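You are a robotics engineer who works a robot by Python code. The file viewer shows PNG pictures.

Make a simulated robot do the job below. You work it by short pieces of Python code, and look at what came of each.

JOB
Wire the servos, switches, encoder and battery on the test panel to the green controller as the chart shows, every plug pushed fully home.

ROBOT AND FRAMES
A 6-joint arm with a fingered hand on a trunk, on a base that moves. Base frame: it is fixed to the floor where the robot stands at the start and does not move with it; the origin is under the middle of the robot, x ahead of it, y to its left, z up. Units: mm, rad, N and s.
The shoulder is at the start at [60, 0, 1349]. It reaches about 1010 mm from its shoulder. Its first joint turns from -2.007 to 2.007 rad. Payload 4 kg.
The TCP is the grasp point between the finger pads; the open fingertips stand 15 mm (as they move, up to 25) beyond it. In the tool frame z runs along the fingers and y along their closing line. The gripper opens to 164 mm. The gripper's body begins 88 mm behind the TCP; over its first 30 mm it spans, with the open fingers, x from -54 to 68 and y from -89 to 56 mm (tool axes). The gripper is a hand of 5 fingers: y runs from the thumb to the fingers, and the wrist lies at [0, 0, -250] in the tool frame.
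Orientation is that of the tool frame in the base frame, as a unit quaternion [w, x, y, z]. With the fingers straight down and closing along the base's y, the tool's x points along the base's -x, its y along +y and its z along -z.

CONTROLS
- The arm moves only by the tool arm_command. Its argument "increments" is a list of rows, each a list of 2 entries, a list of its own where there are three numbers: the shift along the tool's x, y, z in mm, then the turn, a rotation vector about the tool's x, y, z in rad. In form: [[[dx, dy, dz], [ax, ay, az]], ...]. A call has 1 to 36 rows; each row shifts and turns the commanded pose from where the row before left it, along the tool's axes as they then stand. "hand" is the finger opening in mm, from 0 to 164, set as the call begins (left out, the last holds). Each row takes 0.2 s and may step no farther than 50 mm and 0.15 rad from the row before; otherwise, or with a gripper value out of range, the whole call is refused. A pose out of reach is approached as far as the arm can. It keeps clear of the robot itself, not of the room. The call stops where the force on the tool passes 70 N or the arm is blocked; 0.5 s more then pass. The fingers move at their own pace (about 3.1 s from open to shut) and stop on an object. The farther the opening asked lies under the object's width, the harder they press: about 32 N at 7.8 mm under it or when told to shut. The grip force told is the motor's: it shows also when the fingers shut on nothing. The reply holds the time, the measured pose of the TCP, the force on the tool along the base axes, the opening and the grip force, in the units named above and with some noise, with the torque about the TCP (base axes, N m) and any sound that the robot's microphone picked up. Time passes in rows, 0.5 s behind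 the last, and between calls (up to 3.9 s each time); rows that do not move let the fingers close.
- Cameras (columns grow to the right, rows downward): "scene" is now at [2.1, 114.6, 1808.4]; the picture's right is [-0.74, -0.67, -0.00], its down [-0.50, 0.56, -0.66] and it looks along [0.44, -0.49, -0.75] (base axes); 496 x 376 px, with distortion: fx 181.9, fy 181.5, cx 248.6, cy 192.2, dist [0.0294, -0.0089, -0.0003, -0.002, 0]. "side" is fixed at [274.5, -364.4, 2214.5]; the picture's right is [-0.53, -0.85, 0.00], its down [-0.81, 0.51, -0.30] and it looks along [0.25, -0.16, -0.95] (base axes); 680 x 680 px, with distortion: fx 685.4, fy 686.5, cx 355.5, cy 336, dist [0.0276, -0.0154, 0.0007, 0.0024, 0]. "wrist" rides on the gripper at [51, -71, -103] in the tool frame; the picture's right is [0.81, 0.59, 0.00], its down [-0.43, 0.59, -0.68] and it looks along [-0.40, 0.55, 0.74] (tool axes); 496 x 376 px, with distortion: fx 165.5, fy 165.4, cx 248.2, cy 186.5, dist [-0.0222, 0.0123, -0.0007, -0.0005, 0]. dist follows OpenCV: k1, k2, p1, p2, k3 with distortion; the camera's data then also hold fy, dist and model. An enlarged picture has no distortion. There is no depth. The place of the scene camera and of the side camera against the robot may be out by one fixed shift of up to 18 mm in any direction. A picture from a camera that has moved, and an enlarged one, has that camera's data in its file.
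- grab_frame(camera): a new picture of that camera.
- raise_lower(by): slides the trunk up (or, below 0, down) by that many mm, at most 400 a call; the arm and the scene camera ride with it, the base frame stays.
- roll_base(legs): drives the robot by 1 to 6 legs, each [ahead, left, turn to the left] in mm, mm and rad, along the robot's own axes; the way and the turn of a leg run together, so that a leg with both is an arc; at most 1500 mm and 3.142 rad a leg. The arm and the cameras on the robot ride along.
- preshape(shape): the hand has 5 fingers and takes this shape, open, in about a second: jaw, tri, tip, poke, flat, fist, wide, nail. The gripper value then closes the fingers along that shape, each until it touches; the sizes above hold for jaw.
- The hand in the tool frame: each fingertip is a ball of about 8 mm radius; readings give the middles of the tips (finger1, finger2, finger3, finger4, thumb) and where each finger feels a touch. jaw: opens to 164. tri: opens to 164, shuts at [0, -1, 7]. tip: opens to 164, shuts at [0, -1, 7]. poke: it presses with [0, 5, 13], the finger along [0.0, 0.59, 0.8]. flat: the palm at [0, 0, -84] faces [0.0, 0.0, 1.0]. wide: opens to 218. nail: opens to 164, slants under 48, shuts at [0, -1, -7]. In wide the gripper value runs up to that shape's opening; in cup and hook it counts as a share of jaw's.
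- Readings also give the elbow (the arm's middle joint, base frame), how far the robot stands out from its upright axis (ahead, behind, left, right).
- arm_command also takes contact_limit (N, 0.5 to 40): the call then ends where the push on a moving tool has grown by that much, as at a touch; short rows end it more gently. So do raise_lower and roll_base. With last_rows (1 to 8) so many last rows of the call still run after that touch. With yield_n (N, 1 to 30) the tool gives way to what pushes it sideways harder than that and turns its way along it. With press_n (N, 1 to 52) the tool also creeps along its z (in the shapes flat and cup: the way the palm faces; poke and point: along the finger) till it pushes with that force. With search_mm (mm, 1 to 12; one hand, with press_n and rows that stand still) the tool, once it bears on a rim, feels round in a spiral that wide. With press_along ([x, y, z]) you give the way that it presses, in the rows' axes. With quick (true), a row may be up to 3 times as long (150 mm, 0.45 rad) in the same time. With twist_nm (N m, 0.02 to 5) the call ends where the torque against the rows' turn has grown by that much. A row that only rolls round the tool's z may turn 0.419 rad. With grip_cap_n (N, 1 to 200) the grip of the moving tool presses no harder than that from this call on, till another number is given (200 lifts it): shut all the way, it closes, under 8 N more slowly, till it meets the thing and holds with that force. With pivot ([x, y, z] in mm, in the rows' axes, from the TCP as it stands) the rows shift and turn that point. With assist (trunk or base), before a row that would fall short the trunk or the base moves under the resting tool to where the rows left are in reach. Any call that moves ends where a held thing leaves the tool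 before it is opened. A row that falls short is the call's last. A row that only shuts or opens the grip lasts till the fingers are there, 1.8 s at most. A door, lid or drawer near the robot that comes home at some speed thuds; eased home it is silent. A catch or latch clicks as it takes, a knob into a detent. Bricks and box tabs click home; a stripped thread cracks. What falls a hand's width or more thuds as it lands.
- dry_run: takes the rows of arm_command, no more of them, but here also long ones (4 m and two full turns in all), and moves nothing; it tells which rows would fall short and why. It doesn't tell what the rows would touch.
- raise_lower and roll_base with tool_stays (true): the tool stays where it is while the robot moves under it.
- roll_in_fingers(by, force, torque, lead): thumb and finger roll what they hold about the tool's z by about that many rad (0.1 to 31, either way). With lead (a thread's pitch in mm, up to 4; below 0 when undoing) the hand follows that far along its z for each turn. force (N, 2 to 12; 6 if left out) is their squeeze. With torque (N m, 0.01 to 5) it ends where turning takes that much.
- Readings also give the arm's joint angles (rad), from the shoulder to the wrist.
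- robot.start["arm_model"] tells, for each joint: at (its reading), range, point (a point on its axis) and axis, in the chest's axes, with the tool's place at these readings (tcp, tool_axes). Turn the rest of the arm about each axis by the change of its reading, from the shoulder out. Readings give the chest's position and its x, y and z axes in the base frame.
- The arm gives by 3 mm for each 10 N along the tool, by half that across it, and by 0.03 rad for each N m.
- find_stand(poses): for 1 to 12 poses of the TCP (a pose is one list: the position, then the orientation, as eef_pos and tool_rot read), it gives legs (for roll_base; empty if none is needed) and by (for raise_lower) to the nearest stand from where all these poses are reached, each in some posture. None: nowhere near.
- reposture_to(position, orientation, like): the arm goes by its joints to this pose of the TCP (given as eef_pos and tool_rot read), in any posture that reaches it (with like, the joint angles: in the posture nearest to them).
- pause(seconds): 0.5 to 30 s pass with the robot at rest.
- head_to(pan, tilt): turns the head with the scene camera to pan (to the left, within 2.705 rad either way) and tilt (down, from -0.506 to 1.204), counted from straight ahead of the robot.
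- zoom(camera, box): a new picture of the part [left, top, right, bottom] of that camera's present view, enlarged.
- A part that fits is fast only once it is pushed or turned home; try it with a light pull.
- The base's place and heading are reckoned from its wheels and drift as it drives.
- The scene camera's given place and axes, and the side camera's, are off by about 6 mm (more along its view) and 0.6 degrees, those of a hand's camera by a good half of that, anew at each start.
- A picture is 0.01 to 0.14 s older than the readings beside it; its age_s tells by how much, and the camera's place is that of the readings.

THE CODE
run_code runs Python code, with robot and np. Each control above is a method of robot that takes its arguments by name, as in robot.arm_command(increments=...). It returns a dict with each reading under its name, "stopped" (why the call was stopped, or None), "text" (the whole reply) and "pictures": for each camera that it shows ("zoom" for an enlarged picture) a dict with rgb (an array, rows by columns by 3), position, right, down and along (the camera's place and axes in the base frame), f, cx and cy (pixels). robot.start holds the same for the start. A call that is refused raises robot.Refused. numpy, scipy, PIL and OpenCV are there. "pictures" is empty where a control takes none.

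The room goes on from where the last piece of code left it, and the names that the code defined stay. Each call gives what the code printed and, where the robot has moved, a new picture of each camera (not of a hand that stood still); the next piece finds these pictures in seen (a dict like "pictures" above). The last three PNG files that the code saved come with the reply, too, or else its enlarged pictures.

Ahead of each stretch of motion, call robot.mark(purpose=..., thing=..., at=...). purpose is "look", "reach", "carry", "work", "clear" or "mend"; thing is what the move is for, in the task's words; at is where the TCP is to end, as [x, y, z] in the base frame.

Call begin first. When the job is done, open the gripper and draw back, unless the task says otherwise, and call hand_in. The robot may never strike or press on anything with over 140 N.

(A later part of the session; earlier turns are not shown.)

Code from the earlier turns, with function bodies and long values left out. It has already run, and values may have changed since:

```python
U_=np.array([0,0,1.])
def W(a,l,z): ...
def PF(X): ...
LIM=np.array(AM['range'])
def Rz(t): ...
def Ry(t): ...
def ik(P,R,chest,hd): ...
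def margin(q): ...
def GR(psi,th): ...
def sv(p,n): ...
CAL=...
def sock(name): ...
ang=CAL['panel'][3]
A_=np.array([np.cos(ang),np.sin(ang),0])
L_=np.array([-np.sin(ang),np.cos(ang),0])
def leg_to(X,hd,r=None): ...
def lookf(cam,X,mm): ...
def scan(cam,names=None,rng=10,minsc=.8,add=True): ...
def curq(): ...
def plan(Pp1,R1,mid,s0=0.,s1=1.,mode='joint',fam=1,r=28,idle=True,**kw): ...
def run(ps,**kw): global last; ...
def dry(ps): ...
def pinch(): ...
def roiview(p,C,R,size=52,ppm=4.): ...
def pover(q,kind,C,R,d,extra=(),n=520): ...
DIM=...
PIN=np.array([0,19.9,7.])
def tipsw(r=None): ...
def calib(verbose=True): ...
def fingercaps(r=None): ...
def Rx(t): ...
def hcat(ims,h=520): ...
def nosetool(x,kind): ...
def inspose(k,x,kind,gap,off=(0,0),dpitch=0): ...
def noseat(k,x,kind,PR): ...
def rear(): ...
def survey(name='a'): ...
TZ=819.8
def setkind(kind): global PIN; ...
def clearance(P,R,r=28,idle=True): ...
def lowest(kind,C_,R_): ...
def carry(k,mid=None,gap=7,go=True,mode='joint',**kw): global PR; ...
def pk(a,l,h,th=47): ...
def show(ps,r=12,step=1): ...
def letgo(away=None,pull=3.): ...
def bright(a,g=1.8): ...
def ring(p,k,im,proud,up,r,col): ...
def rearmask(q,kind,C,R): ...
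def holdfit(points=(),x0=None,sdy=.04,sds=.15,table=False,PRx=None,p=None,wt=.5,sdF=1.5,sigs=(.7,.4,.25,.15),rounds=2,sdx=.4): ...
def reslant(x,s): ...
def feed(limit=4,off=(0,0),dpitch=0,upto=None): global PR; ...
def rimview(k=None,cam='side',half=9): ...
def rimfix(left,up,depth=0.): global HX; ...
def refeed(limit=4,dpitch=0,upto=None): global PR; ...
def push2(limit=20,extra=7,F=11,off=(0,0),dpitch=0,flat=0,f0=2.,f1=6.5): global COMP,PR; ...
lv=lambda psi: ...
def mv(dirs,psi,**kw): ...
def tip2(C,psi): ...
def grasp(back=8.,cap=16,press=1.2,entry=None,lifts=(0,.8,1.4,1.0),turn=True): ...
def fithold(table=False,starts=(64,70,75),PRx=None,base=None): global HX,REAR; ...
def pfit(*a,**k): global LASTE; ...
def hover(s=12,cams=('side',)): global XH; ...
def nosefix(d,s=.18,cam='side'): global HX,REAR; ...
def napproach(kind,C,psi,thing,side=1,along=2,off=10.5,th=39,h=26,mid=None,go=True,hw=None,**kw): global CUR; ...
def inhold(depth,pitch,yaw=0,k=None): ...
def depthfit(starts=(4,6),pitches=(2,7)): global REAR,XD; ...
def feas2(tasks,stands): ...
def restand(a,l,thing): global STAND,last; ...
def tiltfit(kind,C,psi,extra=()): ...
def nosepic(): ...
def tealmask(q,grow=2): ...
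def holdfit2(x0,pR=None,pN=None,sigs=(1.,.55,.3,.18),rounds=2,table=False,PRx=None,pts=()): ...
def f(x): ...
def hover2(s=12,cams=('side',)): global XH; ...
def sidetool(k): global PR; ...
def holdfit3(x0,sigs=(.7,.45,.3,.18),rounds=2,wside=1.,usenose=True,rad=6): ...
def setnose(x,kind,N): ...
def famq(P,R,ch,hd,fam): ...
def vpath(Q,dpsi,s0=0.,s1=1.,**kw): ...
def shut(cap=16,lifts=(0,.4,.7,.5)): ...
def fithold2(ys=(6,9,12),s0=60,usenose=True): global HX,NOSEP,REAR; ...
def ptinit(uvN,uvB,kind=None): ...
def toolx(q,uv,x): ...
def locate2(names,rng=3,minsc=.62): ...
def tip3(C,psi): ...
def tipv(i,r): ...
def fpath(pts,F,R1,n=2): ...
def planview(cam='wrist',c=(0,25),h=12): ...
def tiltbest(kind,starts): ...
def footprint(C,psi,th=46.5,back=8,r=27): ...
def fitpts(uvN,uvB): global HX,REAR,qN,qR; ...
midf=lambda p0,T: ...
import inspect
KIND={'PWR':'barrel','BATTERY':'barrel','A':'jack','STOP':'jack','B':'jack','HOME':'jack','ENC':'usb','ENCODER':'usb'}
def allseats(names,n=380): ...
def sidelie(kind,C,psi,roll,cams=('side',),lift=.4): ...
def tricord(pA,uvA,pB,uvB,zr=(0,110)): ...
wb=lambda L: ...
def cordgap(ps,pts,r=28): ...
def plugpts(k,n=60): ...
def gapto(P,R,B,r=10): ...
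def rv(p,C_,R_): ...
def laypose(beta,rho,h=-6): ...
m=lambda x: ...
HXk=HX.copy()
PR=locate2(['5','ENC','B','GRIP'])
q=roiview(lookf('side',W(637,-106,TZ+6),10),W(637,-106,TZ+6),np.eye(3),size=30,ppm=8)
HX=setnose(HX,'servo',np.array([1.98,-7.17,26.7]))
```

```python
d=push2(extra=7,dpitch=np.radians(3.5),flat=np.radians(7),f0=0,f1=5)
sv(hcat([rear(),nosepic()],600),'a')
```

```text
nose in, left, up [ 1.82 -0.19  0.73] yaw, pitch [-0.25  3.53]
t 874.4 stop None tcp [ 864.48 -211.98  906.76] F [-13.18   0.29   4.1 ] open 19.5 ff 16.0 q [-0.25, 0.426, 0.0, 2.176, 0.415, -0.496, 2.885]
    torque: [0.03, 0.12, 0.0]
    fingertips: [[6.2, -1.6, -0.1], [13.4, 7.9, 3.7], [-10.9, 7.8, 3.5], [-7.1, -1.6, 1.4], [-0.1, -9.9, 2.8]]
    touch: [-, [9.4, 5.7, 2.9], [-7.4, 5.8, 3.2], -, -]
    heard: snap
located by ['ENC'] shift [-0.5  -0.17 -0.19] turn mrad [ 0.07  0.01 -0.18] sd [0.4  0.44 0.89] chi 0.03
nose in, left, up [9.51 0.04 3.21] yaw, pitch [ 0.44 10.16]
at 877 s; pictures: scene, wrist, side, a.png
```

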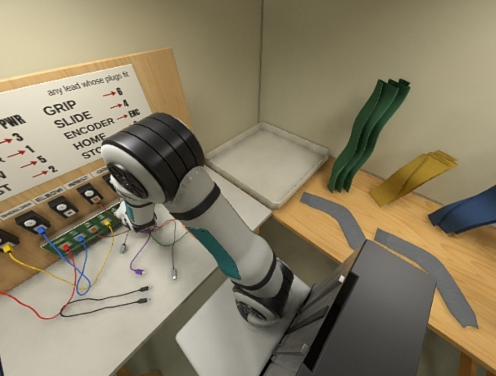

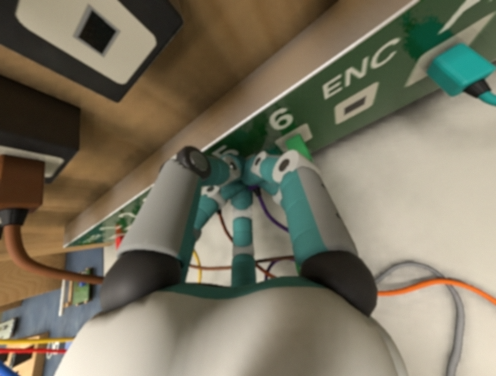

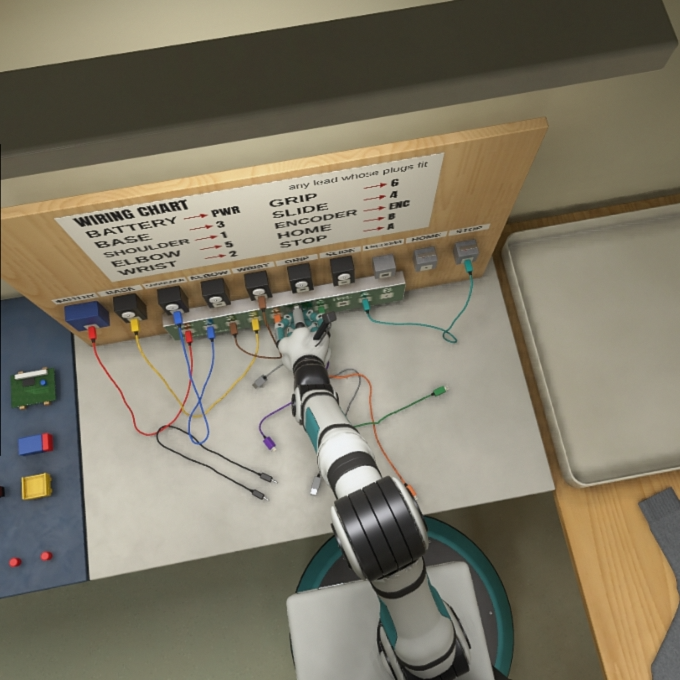

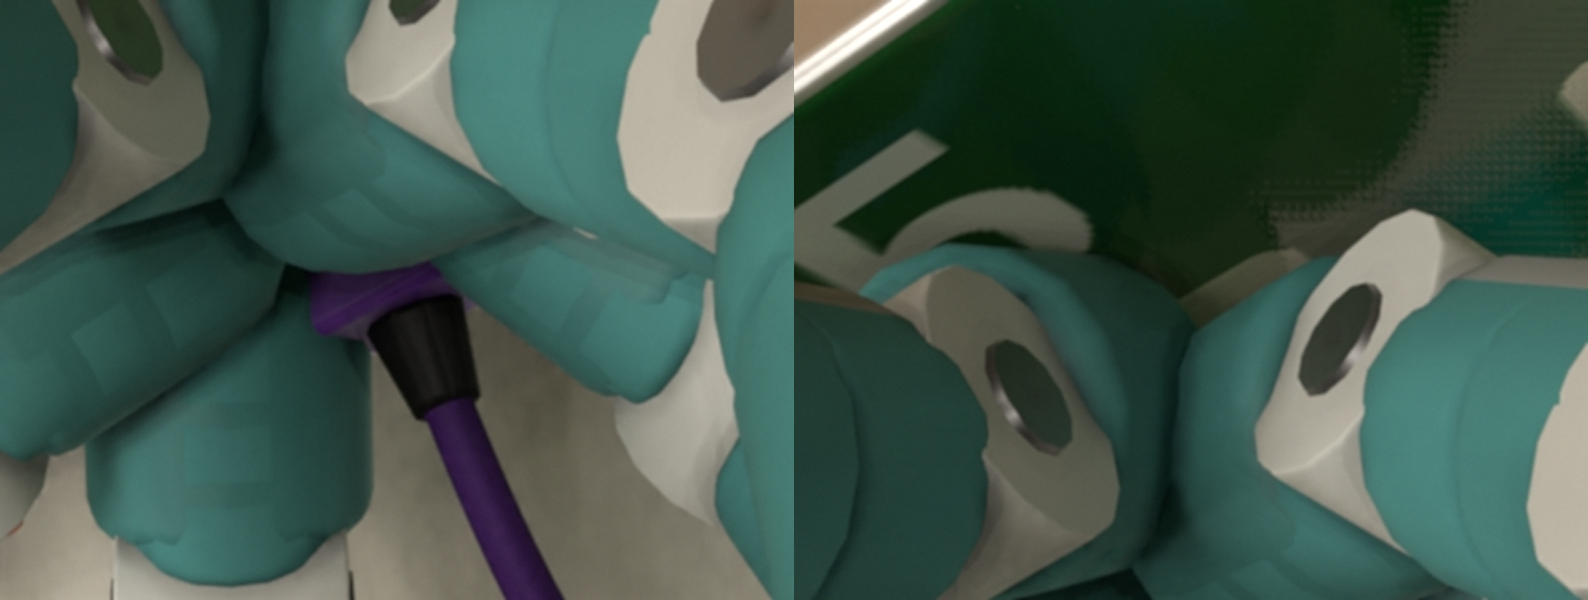

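```python
letgo(pull=1.0)
sv(allseats(['5','4','3','2','6','1','WRIST','A','SHOULDER','BASE']),'a')
FD=survey('b')
```

```text
t 879.9 stop None tcp [ 861.71 -212.31  906.81] F [0.03 0.76 1.8 ] open 19.1 ff 15.8 q [-0.253, 0.421, 0.0, 2.189, 0.414, -0.51, 2.89]
    torque: [-0.02, 0.0, 0.01]
    fingertips: [[6.2, -1.6, -0.1], [13.4, 7.9, 3.7], [-10.9, 7.8, 3.5], [-7.1, -1.6, 1.4], [-0.5, -11.3, 3.3]]
    touch: [-, [8.8, 6.8, 3.9], [-6.7, 6.5, 2.8], -, -]
t 881.6 stop None tcp [ 861.41 -211.13  907.27] F [-1.64 -1.59  3.4 ] open 16.5 ff 1.8 q [-0.255, 0.419, 0.0, 2.189, 0.421, -0.508, 2.885]
    mean force: [-1.05, -0.56, 2.09]
    torque: [-0.01, 0.02, 0.01]
    fingertips: [[10.5, -4.5, 4.1], [13.2, 10.6, 5.7], [-11.2, 9.6, 5.3], [-10.9, -4.3, 3.4], [-0.1, -13.6, 6.3]]
    touch: [-, [8.1, 8.2, 4.6], [-7.9, 7.5, 5.1], -, [1.0, -10.6, 9.5]]
t 883.5 stop None tcp [ 854.28 -211.66  905.83] F [-0.04 -0.45  0.5 ] open 14.9 ff 0.6 q [-0.26, 0.407, 0.0, 2.211, 0.419, -0.518, 2.892]
    torque: [0.0, 0.01, 0.01]
    fingertips: [[14.1, -4.9, 6.0], [12.9, 11.3, 6.5], [-11.8, 12.0, 7.3], [-12.2, -4.6, 5.9], [-0.1, -13.6, 6.3]]
    touch: [-, [7.2, 9.0, 9.1], [-6.8, 8.9, 9.3], -, -]
t 886.3 stop None tcp [ 772.23 -211.44  986.24] F [0.49 0.4  0.1 ] open 38.6 ff 0.1 q [-0.321, 0.038, 0.0, 2.438, 0.677, -0.414, 2.66]
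    torque: [0.01, 0.01, -0.03]
    fingertips: [[26.2, -9.1, 5.2], [15.3, 22.2, 6.3], [-14.5, 22.2, 5.6], [-24.8, -8.7, 5.1], [-0.1, -27.0, 5.4]]
5 gap to plate 0.43 yaw, pitch [3.7 3.6] [-0.15  0.15] [(5479, 0.167)]
4 gap to plate 0.2 yaw, pitch [1.33 5.08] [ 0.17 -0.08] [(5498, 0.224)]
3 gap to plate -0.11 yaw, pitch [-0.91  4.35] [0.2  0.11] [(5607, 0.239)]
2 gap to plate -0.04 yaw, pitch [2.04 3.87] [-0.08  0.07] [(5706, 0.171)]
6 gap to plate -0.3 yaw, pitch [-0.75  1.5 ] [0.15 0.1 ] [(5461, 0.159)]
1 gap to plate -0.05 yaw, pitch [-0.23  4.05] [0.12 0.18] [(5752, 0.166)]
WRIST gap to plate -0.28 yaw, pitch [0.64 3.41] [0.34 0.15] [(5652, 0.185)]
A gap to plate 0.04 yaw, pitch [1.02 1.31] [0.01 0.19] [(4727, 0.226)]
SHOULDER gap to plate 0.51 yaw, pitch [2.04 5.13] [0.04 0.13] [(5916, 0.182)]
BASE gap to plate 0.28 yaw, pitch [0.69 5.45] [0.24 0.05] [(6057, 0.194)]
0 red [893.  31.] 1
1 blk [940.  31.] 144
2 blk [ 877. -152.] -134
3 blk [ 875. -128.] 122
4 blk [571. -91.] -122
5 yel [ 894. -114.] 2
6 teal [ 894. -357.] 1
7 blue [939.  49.] 4
8 blue [894. -17.] 2
9 brown [ 939. -135.] 3
10 green [ 895. -260.] 0
11 green [ 678. -471.] -76
12 purp [ 894. -213.] 3
13 purp [ 636. -106.] -154
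14 org [ 490. -370.] -154
at 886 s; pictures: scene, wrist, side, a.png, b.png
```

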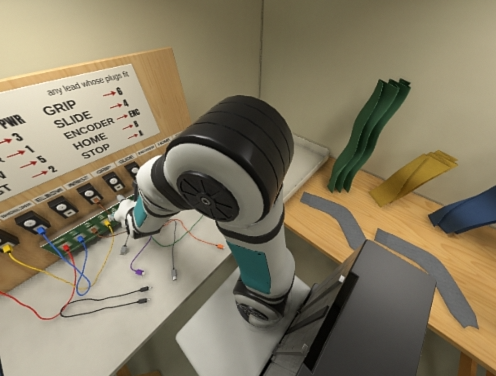

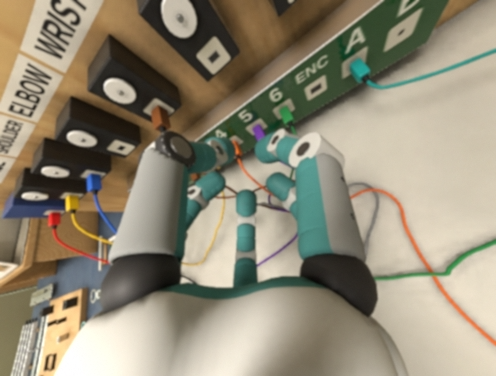

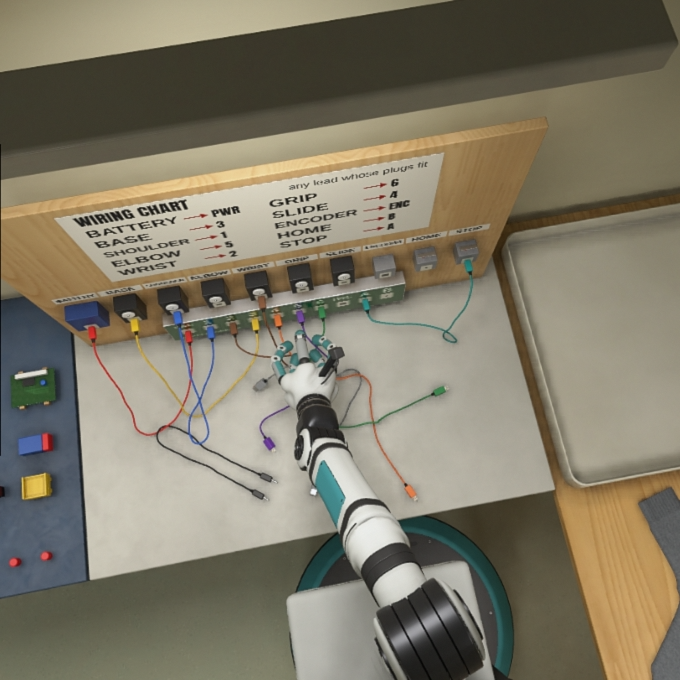

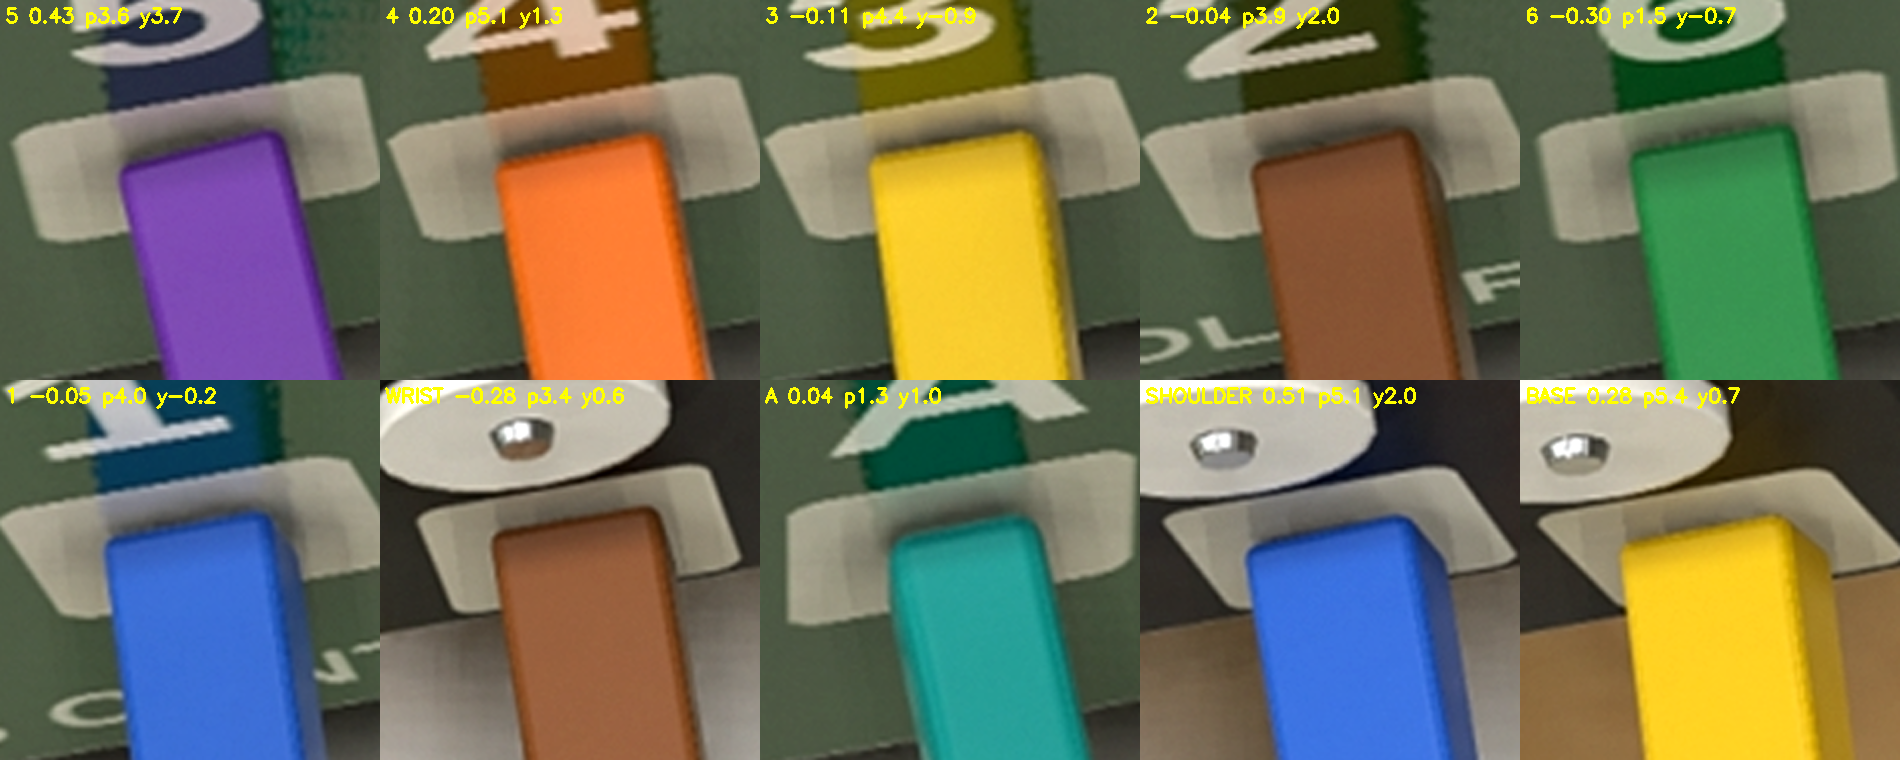

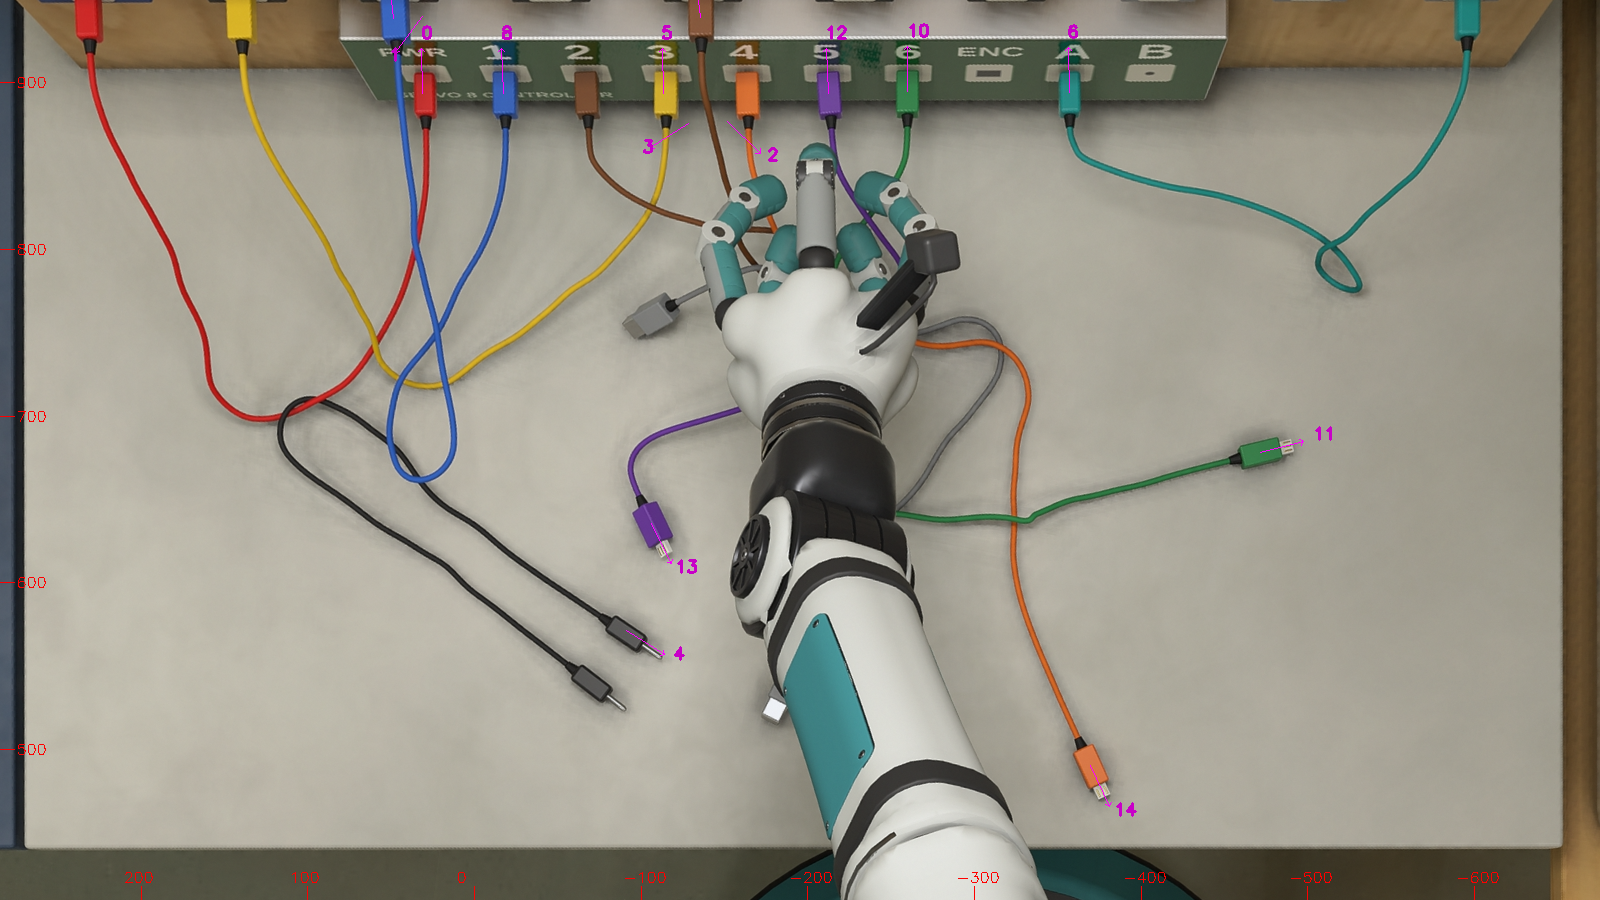

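```python
X1,i1=sidelie('servo',W(636,-106,TZ+8),ang+np.radians(-154),np.radians(42),lift=1.)
best=None
for p0_ in (.5,.9):
    m=lambda x:(x[:3],Rz(x[3])@Ry(x[4])@Rx(x[5]),DIM['usb'])
    C0=W(757,-108,TZ+18);V=[(lookf(c,C0,30),fingercaps(),.6) for c in ('side','scene')]
    x,e,sd,Qs=pfit('usb',V,m,[*C0,ang+np.radians(120),p0_,0],[8,8,8,.3,.4,.3],sigs=(2.5,1.5,1.,.6,.35),prior=lambda x:[(lowest('usb',*m(x)[:2])-TZ-.2)/1.])
    print('greyB',PF(x[:3])-[0,0,TZ],np.degrees([x[3]-ang,x[4],x[5]]),e)
    if best is None or e[0][1]<best[0]: best=(e[0][1],x,[pover(q,'usb',*m(x),n=450) for q in Qs])
XB=best[1];sv(hcat(i1+best[2],500),'a')
H0=np.array([.2,7.1,14.8,0,np.radians(49),0]);H1=np.array([.2,7.1,14.8,0,np.radians(59),0])
T={'p1':pk(636,-106,-154),'greyA':pk(540,-190,155),'greyB':pk(757,-108,120),'blk1':pk(571,-91,-122),'blk2':pk(542,-70,-124),'grn':pk(678,-471,-76),'org':pk(490,-370,-154)}
feas2(T,[(185,-319,1060),(185,-319,1160),(185,-125,1060),(185,-125,1160),(185,-125,1220)])
T={k:inspose(k,H1,KIND.get(k,'servo'),-8) for k in ('ELBOW','SHOULDER','5','GRIP','SLIDE','ENCODER','HOME','ENC','B')}
feas2(T,[(185,-319,1060),(185,-319,1160),(185,-125,1000),(185,-125,1060),(185,-125,1160),(185,-125,1220),(185,-190,1060),(185,-190,1160)])
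```

```text
plug [ 634.99 -106.73  828.19] head, nose down, roll [-154.81    4.72   39.94] [(9008, 0.152)] [0.03 0.01 0.11] [0.06 0.31 0.37]
greyB [ 757.76 -110.01   21.25] [106.    41.41 -32.85] [(11906, 0.081), (8377, 0.106)]
greyB [ 757.96 -110.09   21.05] [105.48  41.99 -32.37] [(13916, 0.08), (10288, 0.12)]
                          p1       greyA       greyB        blk1        blk2         grn         org
 185  -319  1060  -0.26/-0.26  0.10/ 0.10  0.09/ 0.09 -0.12/-0.12 -0.13/-0.14  0.29/ 0.29  0.14/ 0.01
 185  -319  1160  -0.13/-0.26  0.26/ 0.07  0.19/ 0.19  0.01/-0.08  0.02/-0.14  0.36/ 0.18  0.34/-0.03
 185  -125  1060  -0.11/-0.11  0.01/-0.18 -0.07/-0.07  0.11/ 0.11  0.11/ 0.09  0.40/ 0.40  0.20/ 0.20
 185  -125  1160   0.03/-0.07  0.18/-0.17  0.04/ 0.04  0.27/ 0.09  0.28/ 0.04  0.47/ 0.25  0.35/ 0.14
 185  -125  1220   0.09/-0.07  0.26/-0.17  0.08/ 0.08  0.34/ 0.04  0.36/ 0.00  0.54/ 0.11  0.42/ 0.08
                       ELBOW      SHOULD           5        GRIP       SLIDE      ENCODE        HOME         ENC           B
 185  -319  1060   0.57/ 0.57  0.71/ 0.71  0.16/ 0.11  0.38/ 0.38 -0.21/-0.08  0.35/ 0.36  0.42/ 0.42 -0.23/-0.11  0.06/ 0.05
 185  -319  1160   0.54/ 0.49  0.71/ 0.67  0.05/-0.02  0.12/ 0.10 -0.25/-0.12  0.05/ 0.06  0.39/ 0.26 -0.24/-0.13 -0.03/-0.06
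 185  -125  1000   0.34/ 0.34  0.39/ 0.39  0.23/ 0.22  0.37/ 0.37  0.44/ 0.44  0.53/ 0.53  0.65/ 0.65  0.44/ 0.44  0.58/ 0.58
 185  -125  1060   0.20/ 0.26  0.42/ 0.42  0.10/ 0.08  0.39/ 0.39  0.48/ 0.48  0.60/ 0.60  0.73/ 0.73  0.43/ 0.29  0.58/ 0.49
 185  -125  1160  -0.04/ 0.01  0.31/ 0.22  0.01/-0.04  0.20/ 0.15  0.45/ 0.35  0.57/ 0.53  0.74/ 0.70  0.30/ 0.08  0.58/ 0.25
 185  -125  1220  -0.08/-0.05  0.20/ 0.09 -0.02/-0.08  0.11/ 0.04  0.39/ 0.19  0.58/ 0.35  0.75/ 0.53  0.24/ 0.01  0.51/ 0.15
 185  -190  1060   0.40/ 0.40  0.50/ 0.50 -0.17/-0.08  0.11/ 0.18  0.41/ 0.41  0.49/ 0.49  0.62/ 0.62  0.21/ 0.14  0.47/ 0.35
 185  -190  1160   0.25/ 0.18  0.47/ 0.38 -0.20/-0.11 -0.09/-0.02  0.26/ 0.19  0.46/ 0.38  0.59/ 0.56  0.09/-0.01  0.38/ 0.13
at 886 s; pictures: a.png
```

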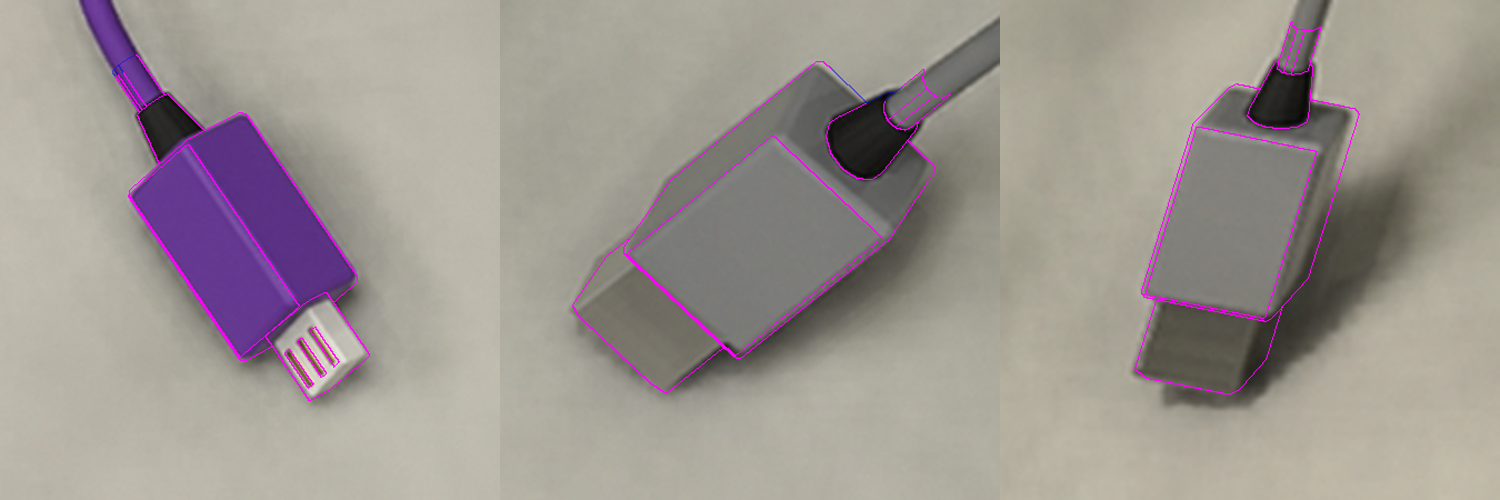

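```python
def Rof(x): return Rz(x[3])@Ry(x[4])@Rx(x[5])
def gpose(x,th=46.5,off=(-8,0,3)):
    Rp=Rof(x);R=Rp@GR(0,np.radians(th));return x[:3]+Rp@np.array(off,float)-R@PIN,R
P,R=gpose(XB);print(PF(P),clearance(P,R,29,False),'now',curq())
for st in ((185,-319,1060),(185,-220,1060),(185,-125,1060),(185,-125,1160)):
    for dz in (0,100):
        print(st,dz,[(round(margin(q),2),q.round(2)) for q in ik(P+dz*U_,R,W(*st),ang)])
H0=np.array([.2,7.1,14.8,0,np.radians(49),0])
for k in ('ENC','ELBOW','B','GRIP'):
    P1,R1=inspose(k,H0,KIND.get(k,'servo'),9);print(k,[(round(margin(q),2),q.round(2)) for q in ik(P1,R1,W(185,-125,1060),ang)])
for z in (1160,1220,1280):
    P1,R1=pk(635,-107,-155);print(z,[(round(margin(q),2),q.round(2)) for q in ik(P1,R1,W(185,-125,z),ang)])
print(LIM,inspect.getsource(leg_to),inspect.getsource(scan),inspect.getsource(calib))
```

```text
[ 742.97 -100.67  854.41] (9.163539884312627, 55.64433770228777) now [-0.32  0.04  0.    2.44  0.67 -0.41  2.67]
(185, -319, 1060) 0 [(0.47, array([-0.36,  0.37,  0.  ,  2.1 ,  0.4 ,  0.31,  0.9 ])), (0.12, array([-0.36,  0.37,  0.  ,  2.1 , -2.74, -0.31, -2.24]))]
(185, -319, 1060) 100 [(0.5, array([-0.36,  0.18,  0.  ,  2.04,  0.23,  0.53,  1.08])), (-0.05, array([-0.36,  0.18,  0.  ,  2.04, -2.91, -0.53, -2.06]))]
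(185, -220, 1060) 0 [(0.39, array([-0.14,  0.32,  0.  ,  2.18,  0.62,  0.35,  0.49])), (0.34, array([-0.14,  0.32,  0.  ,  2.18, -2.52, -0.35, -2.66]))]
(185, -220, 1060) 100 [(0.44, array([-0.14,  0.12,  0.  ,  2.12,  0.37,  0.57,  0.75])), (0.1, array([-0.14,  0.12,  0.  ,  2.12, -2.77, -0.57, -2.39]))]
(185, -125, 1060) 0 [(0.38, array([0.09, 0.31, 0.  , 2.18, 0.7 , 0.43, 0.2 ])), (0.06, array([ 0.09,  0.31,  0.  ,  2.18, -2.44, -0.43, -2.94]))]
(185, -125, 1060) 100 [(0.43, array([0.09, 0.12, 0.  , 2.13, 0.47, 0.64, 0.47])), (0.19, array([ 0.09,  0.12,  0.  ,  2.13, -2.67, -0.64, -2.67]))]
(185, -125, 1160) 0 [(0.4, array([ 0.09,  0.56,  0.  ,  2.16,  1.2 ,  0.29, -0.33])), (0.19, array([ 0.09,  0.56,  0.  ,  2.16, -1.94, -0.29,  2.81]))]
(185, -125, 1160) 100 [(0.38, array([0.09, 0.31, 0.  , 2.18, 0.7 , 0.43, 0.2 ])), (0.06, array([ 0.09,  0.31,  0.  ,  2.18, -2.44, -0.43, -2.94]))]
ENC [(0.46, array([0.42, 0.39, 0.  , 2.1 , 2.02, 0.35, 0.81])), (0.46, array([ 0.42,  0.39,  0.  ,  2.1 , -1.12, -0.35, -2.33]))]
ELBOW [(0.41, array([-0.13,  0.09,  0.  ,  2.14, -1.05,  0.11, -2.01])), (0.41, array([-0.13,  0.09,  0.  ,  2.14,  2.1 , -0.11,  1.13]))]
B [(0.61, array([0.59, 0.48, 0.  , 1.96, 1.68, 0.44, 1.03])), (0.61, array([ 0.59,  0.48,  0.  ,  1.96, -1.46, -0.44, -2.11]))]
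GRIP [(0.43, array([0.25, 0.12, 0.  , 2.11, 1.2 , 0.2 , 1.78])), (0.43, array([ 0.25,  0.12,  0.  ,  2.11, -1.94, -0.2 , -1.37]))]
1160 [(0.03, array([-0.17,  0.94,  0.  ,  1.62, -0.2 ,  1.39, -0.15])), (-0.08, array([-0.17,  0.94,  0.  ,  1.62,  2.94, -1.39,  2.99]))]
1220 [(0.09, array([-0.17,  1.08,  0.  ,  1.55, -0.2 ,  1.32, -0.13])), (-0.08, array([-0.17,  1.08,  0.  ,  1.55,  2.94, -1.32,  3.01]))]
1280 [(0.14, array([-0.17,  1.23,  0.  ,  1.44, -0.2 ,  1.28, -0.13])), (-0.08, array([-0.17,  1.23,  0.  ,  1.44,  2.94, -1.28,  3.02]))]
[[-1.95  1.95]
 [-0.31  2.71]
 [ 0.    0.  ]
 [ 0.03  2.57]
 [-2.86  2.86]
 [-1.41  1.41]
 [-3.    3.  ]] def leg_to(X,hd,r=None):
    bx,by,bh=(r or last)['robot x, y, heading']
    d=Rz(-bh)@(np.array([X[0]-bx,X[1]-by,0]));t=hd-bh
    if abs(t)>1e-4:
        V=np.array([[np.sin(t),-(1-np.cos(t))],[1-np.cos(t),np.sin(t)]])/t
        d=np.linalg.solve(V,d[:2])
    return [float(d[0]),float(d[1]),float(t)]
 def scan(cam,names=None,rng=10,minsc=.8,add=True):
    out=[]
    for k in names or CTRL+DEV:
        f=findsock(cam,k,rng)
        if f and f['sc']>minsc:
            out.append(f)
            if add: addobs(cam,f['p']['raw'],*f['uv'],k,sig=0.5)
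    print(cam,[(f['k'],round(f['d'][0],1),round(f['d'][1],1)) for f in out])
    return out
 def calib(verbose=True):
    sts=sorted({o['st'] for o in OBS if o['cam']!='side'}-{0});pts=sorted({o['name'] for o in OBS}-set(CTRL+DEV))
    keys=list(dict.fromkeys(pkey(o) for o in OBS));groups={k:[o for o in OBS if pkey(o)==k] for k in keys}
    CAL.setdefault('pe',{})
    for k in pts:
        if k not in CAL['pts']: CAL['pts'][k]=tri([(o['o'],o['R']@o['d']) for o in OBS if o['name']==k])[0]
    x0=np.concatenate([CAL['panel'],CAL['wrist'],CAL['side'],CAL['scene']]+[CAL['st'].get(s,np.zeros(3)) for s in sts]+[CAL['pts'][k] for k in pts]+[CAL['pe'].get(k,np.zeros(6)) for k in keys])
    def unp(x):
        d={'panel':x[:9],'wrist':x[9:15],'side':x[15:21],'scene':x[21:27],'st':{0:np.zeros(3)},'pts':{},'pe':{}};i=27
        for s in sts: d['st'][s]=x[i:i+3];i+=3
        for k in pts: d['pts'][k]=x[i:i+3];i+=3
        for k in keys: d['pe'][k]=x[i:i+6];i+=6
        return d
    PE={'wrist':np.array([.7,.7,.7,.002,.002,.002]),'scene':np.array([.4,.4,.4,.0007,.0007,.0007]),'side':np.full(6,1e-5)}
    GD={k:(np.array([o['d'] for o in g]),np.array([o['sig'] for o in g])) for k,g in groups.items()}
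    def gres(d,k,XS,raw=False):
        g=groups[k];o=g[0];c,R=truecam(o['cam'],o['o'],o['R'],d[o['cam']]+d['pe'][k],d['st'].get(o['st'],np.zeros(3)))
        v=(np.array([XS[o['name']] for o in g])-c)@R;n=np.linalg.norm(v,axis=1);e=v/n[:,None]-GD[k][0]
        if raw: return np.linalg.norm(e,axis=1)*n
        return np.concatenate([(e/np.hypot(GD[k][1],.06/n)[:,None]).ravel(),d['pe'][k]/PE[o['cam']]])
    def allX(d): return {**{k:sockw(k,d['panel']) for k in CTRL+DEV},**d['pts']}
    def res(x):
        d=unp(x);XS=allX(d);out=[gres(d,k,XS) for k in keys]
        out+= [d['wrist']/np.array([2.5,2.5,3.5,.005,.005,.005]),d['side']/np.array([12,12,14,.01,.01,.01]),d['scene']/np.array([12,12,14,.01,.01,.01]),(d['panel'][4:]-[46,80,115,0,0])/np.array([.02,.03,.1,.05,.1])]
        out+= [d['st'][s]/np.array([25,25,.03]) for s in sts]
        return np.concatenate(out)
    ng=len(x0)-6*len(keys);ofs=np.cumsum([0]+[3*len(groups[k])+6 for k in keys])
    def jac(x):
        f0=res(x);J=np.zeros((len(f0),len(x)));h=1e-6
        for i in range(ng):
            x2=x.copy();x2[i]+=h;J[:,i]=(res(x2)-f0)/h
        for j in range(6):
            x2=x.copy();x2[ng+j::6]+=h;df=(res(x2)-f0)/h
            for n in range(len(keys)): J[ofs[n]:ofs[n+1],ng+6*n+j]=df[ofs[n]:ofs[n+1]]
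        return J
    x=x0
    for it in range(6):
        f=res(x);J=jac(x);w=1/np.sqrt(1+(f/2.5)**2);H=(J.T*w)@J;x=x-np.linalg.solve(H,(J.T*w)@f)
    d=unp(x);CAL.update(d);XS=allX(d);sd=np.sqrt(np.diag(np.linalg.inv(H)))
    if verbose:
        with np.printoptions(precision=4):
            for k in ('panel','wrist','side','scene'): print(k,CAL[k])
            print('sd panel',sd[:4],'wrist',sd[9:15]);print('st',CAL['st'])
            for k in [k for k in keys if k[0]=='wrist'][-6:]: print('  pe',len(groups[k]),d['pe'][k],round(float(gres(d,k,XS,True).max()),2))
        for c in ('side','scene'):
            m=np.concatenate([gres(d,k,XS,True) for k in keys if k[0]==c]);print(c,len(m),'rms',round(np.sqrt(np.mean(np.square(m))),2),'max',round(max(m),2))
at 886 s; pictures: none, as the robot has not moved
```

```python
Pg,Rg=gpose(XB);T=Pg+Rg@PIN-105*Rg[:,2];p0=pinch();print(PF(T)-[0,0,TZ])
ps=plan(T,Rg,[p0+W(-55,25,40)-W(0,0,0),T+W(-35,-15,35)-W(0,0,0)],fam='+',idle=False,r=30)
if dry(ps):
    robot.mark(purpose='reach',thing='grey encoder lead, first plug',at=Pg.tolist());run(ps,hand=42)
    print(robot.find_stand.__doc__ if hasattr(robot.find_stand,'__doc__') else '');print(leg_to(W(185,-125,0),ang))
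```

```text
[ 724.46 -140.14  124.61]
plan: 21 rows, margin 0.08 (end 0.40), max dq 0.02, table 105.1 (mid 115.0), panel 65.4, pitch -45..8, q end [-0.33  0.1   0.    2.17  0.27  0.5   1.02]
every row is in reach
t 890.9 stop None tcp [ 712.21 -124.82  951.49] F [-0.82 -0.1   0.6 ] open 42.6 ff 0.1 q [-0.332, 0.103, 0.0, 2.159, 0.272, 0.504, 1.021]
    torque: [-0.01, 0.01, 0.01]
    fingertips: [[27.8, -8.2, 6.0], [16.8, 23.9, 6.0], [-17.3, 23.7, 5.6], [-27.4, -9.7, 6.0], [-0.2, -29.7, 6.0]]
None
[4.834617138793216, 193.0516275172229, -0.002088291668776554]
at 891 s; pictures: scene, wrist, side
```

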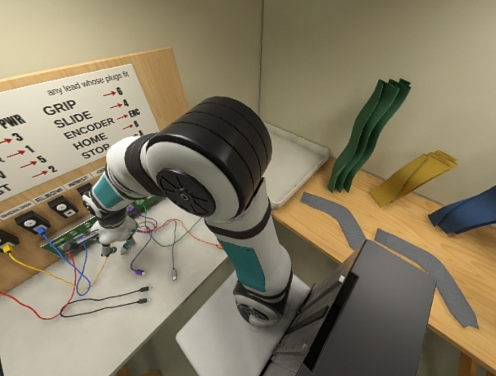

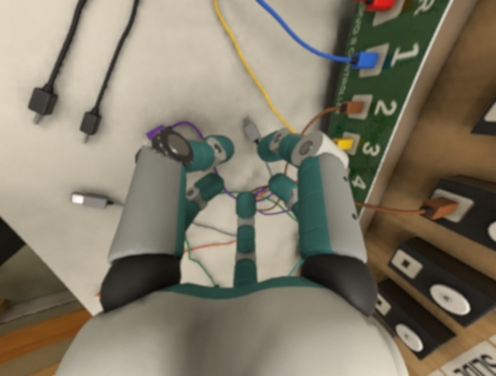

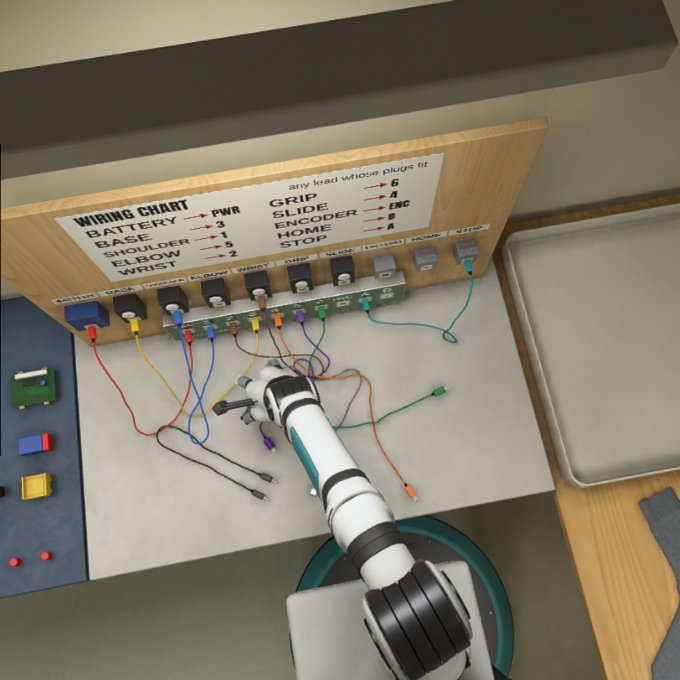

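```python
restand(185,-125,'grey encoder lead, first plug')
print(PF(pinch())-[0,0,TZ])
```

```text
t 895.4 stop None tcp [ 711.21 -127.73  951.33] F [-0.13  0.06 -0.7 ] open 42.6 ff 0.0 q [0.15, 0.042, 0.0, 2.232, 0.51, 0.641, 0.377]
    torque: [-0.02, -0.02, -0.01]
    fingertips: [[27.8, -8.2, 6.0], [16.8, 23.9, 6.0], [-17.3, 23.7, 5.6], [-27.4, -9.7, 6.0], [-0.2, -29.7, 6.0]]
[ 189.24 -131.33 1061.2 ]
scene [('ELBOW', -0.4, 0.4)]
wrist [('GRIP', -3.0, -1.3)]
panel [ 758.0915 -496.859   895.3393   -0.3671   45.9957   80.0047  114.9876   -0.0107    0.0072]
wrist [ 2.8322 -0.5181 -2.2933  0.0029 -0.0019 -0.0008]
side [  6.0525 -15.3154  -6.9731   0.003   -0.0088  -0.0076]
scene [ 2.4607 -9.4847 -4.6776 -0.008  -0.0031  0.0029]
sd panel [0.9773 0.9928 0.7643 0.0016] wrist [0.9266 0.6455 0.7901 0.0009 0.0005 0.0007]
st {0: array([0., 0., 0.]), 1: array([4.1771, 1.1636, 0.0029]), 2: array([ 2.8714, -2.81  , -0.0001]), 3: array([ 3.7775, -2.8248, -0.0008]), 4: array([ 3.919 , -1.2432, -0.0164])}
  pe 2 [ 0.3233 -0.0839 -0.344  -0.      0.0007  0.0006] 0.02
  pe 2 [-0.0131 -0.4911 -0.0152  0.0007 -0.0004 -0.0007] 0.02
  pe 1 [-0.0837 -0.1518 -0.0494  0.0002 -0.0001 -0.0001] 0.0
  pe 1 [-0.0818 -0.0371  0.0287  0.     -0.0001 -0.0001] 0.0
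  pe 1 [ 0.261   0.1448 -0.0957 -0.0001  0.0003  0.0002] 0.01
  pe 1 [-0.081  -0.0051  0.081   0.0001 -0.0002  0.    ] 0.01
side 22 rms 0.11 max 0.36
scene 98 rms 0.15 max 0.6
{0: array([0., 0., 0.]), 1: array([4.18, 1.16, 0.  ]), 2: array([ 2.87, -2.81, -0.  ]), 3: array([ 3.78, -2.82, -0.  ]), 4: array([ 3.92, -1.24, -0.02])}
[ 725.75 -141.7   125.13]
at 895 s; pictures: scene, wrist, side, 2351_zoom.png, 2352_zoom.png, 2353_zoom.png
```

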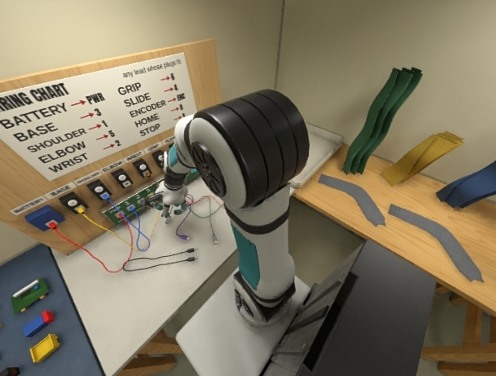

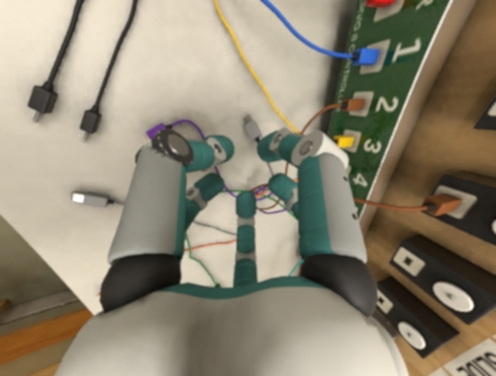

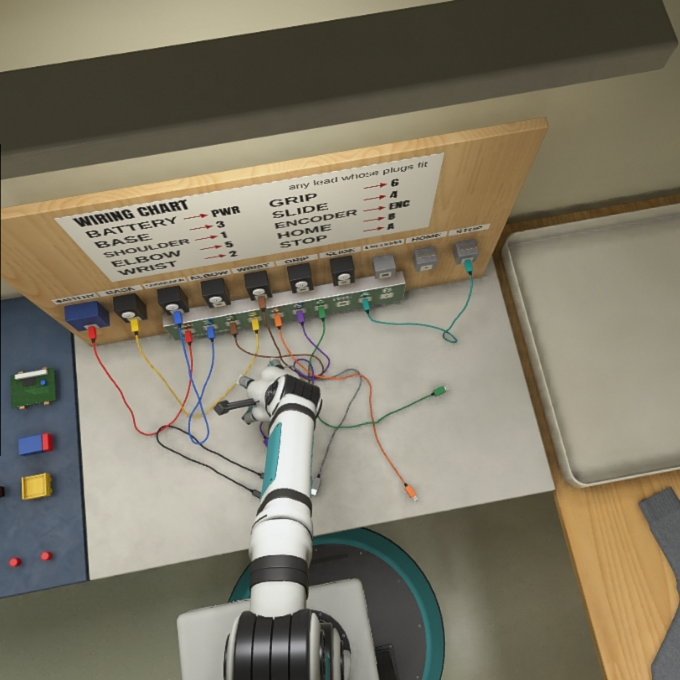

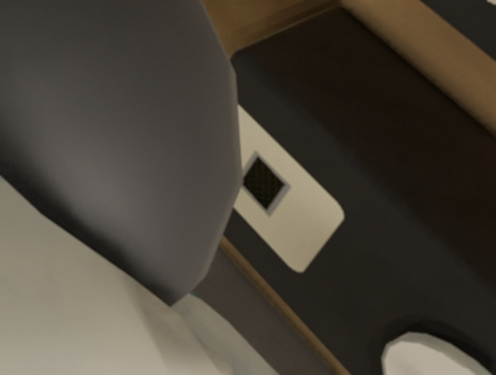

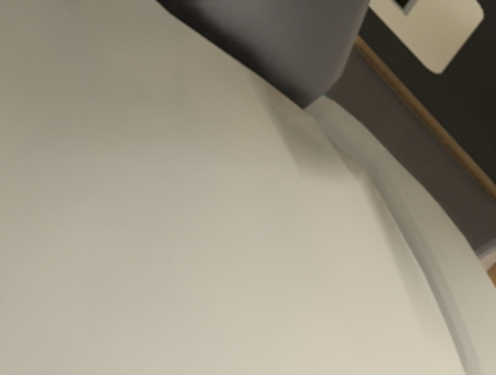

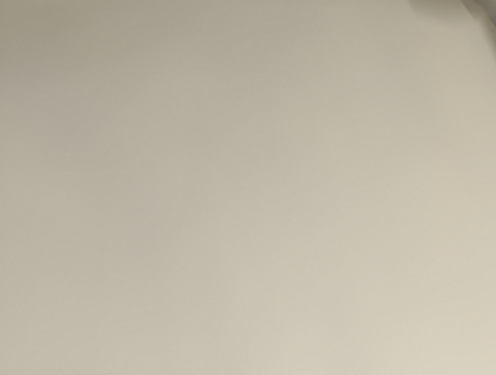

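```python
src=inspect.getsource(calib).replace("out+= [d['st'][s]/np.array([25,25,.03]) for s in sts]","out+= [d['st'][s]/np.array([25,25,.03]) for s in sts]+[(d['st'][s]-d['st'][s-1])/np.array([3,3,.003]) for s in sts if s>=4]")
exec(src,globals())
CAL['st'][4]=CAL['st'][3].copy();calib()
```

```text
panel [ 757.8906 -496.5107  895.4483   -0.3672   45.9961   80.0053  114.9888   -0.0109    0.0128]
wrist [ 2.2984 -0.3211 -2.145   0.0029 -0.0018 -0.0007]
side [  5.8025 -15.0579  -7.2022   0.0029  -0.0088  -0.0075]
scene [ 1.9445 -9.3162 -5.0978 -0.008  -0.0029  0.003 ]
sd panel [0.9508 0.8943 0.7497 0.0016] wrist [0.6716 0.6004 0.7738 0.0009 0.0005 0.0007]
st {0: array([0., 0., 0.]), 1: array([3.7473, 0.9982, 0.0029]), 2: array([ 2.4736, -2.9838, -0.0001]), 3: array([ 3.3595, -2.9829, -0.001 ]), 4: array([ 3.356 , -3.5285, -0.0015])}
  pe 2 [ 0.3275 -0.0824 -0.3374 -0.      0.0007  0.0006] 0.01
  pe 2 [-0.0094 -0.4883 -0.0071  0.0007 -0.0004 -0.0007] 0.02
  pe 1 [-0.0852 -0.1544 -0.0501  0.0002 -0.0001 -0.0001] 0.0
  pe 1 [-0.08   -0.0336  0.0296  0.     -0.0001 -0.0001] 0.0
  pe 1 [ 0.2557  0.1357 -0.0969 -0.0001  0.0003  0.0002] 0.01
  pe 1 [-0.1777  0.0812  0.1352 -0.     -0.0005  0.0002] 0.01
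side 22 rms 0.11 max 0.37
scene 98 rms 0.15 max 0.65
at 895 s; pictures: none, as the robot has not moved
```

```python
def airfit(kind,x0,cams=('wrist',),sigs=(1.5,1.,.6,.35,.2),low=None):
    m=lambda x:(x[:3],Rof(x),DIM[kind])
    V=[(lookf(c,x0[:3],32),fingercaps(),1. if c=='wrist' else .6) for c in cams]
    x,e,sd,Qs=pfit(kind,V,m,np.array(x0),[4,4,4,.15,.2,.2],sigs=sigs,prior=(lambda x:[(lowest(kind,*m(x)[:2])-TZ-.2)/low]) if low else None)
    print('plug',PF(x[:3])-[0,0,TZ],'head, nose down, roll',np.degrees([x[3]-ang,x[4],x[5]]),e,sd[:3],np.degrees(sd[3:]))
    t=(tipsw()-x[:3])@Rof(x);print('f2',t[1],'f3',t[2],'pinch',(pinch()-x[:3])@Rof(x))
    return x,[pover(q,kind,*m(x),n=500) for q in Qs]
XB,ims=airfit('usb',XB,low=.6)
setkind('usb');CUR=dict(kind='usb',thing='grey encoder lead, first plug',th=np.radians(46.5))
Pg,Rg=gpose(XB,off=(-8,0,17));p0=pinch();T=Pg+Rg@PIN
ps=plan(T,Rg,[p0+(T-p0)*.5+4*Rof(XB)[:,2],T+14*Rof(XB)[:,2]-6*Rg[:,2]],fam='+',s1=.5,idle=False,r=30,vmax=24)
if dry(ps):
    robot.mark(purpose='reach',thing=CUR['thing'],at=gpose(XB)[0].tolist());run(ps,hand=41.5)
    XB,ims=airfit('usb',XB,low=.6)
    sv(hcat(ims+[lookf('wrist',XB[:3],70)],600),'a')
```

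```text
plug [ 758.67 -108.75   20.94] head, nose down, roll [105.45  43.97 -27.88] [(9110, 0.157)] [0.04 0.04 0.11] [0.17 0.21 0.44]
f2 [-92.65  -8.63  70.13] f3 [-92.01  25.4   67.92] pinch [-88.88   8.21  71.12]
plan: 7 rows, margin 0.33 (end 0.37), max dq 0.01, table 19.2 (mid 24.1), panel 63.5, pitch -47..-45, q end [0.01 0.27 0.   2.2  0.47 0.42 0.54]
every row is in reach
t 897.1 stop None tcp [733.82 -90.33 861.33] F [ 0.21  0.29 -0.2 ] open 42.6 ff 0.0 q [0.012, 0.274, 0.0, 2.196, 0.476, 0.424, 0.529]
    torque: [-0.03, 0.0, -0.03]
    fingertips: [[27.8, -8.2, 6.0], [16.8, 23.9, 6.0], [-17.3, 23.7, 5.6], [-27.4, -9.7, 6.0], [-0.2, -29.7, 6.0]]
plug [ 756.72 -107.23   22.14] head, nose down, roll [104.13  42.81 -26.47] [(7445, 0.113)] [0.03 0.06 0.08] [0.14 0.44 0.65]
f2 [ -8.88 -14.69  13.43] f3 [-9.81 19.39 12.55] pinch [-6.76  2.2  13.95]
at 897 s; pictures: scene, wrist, side, a.png
```

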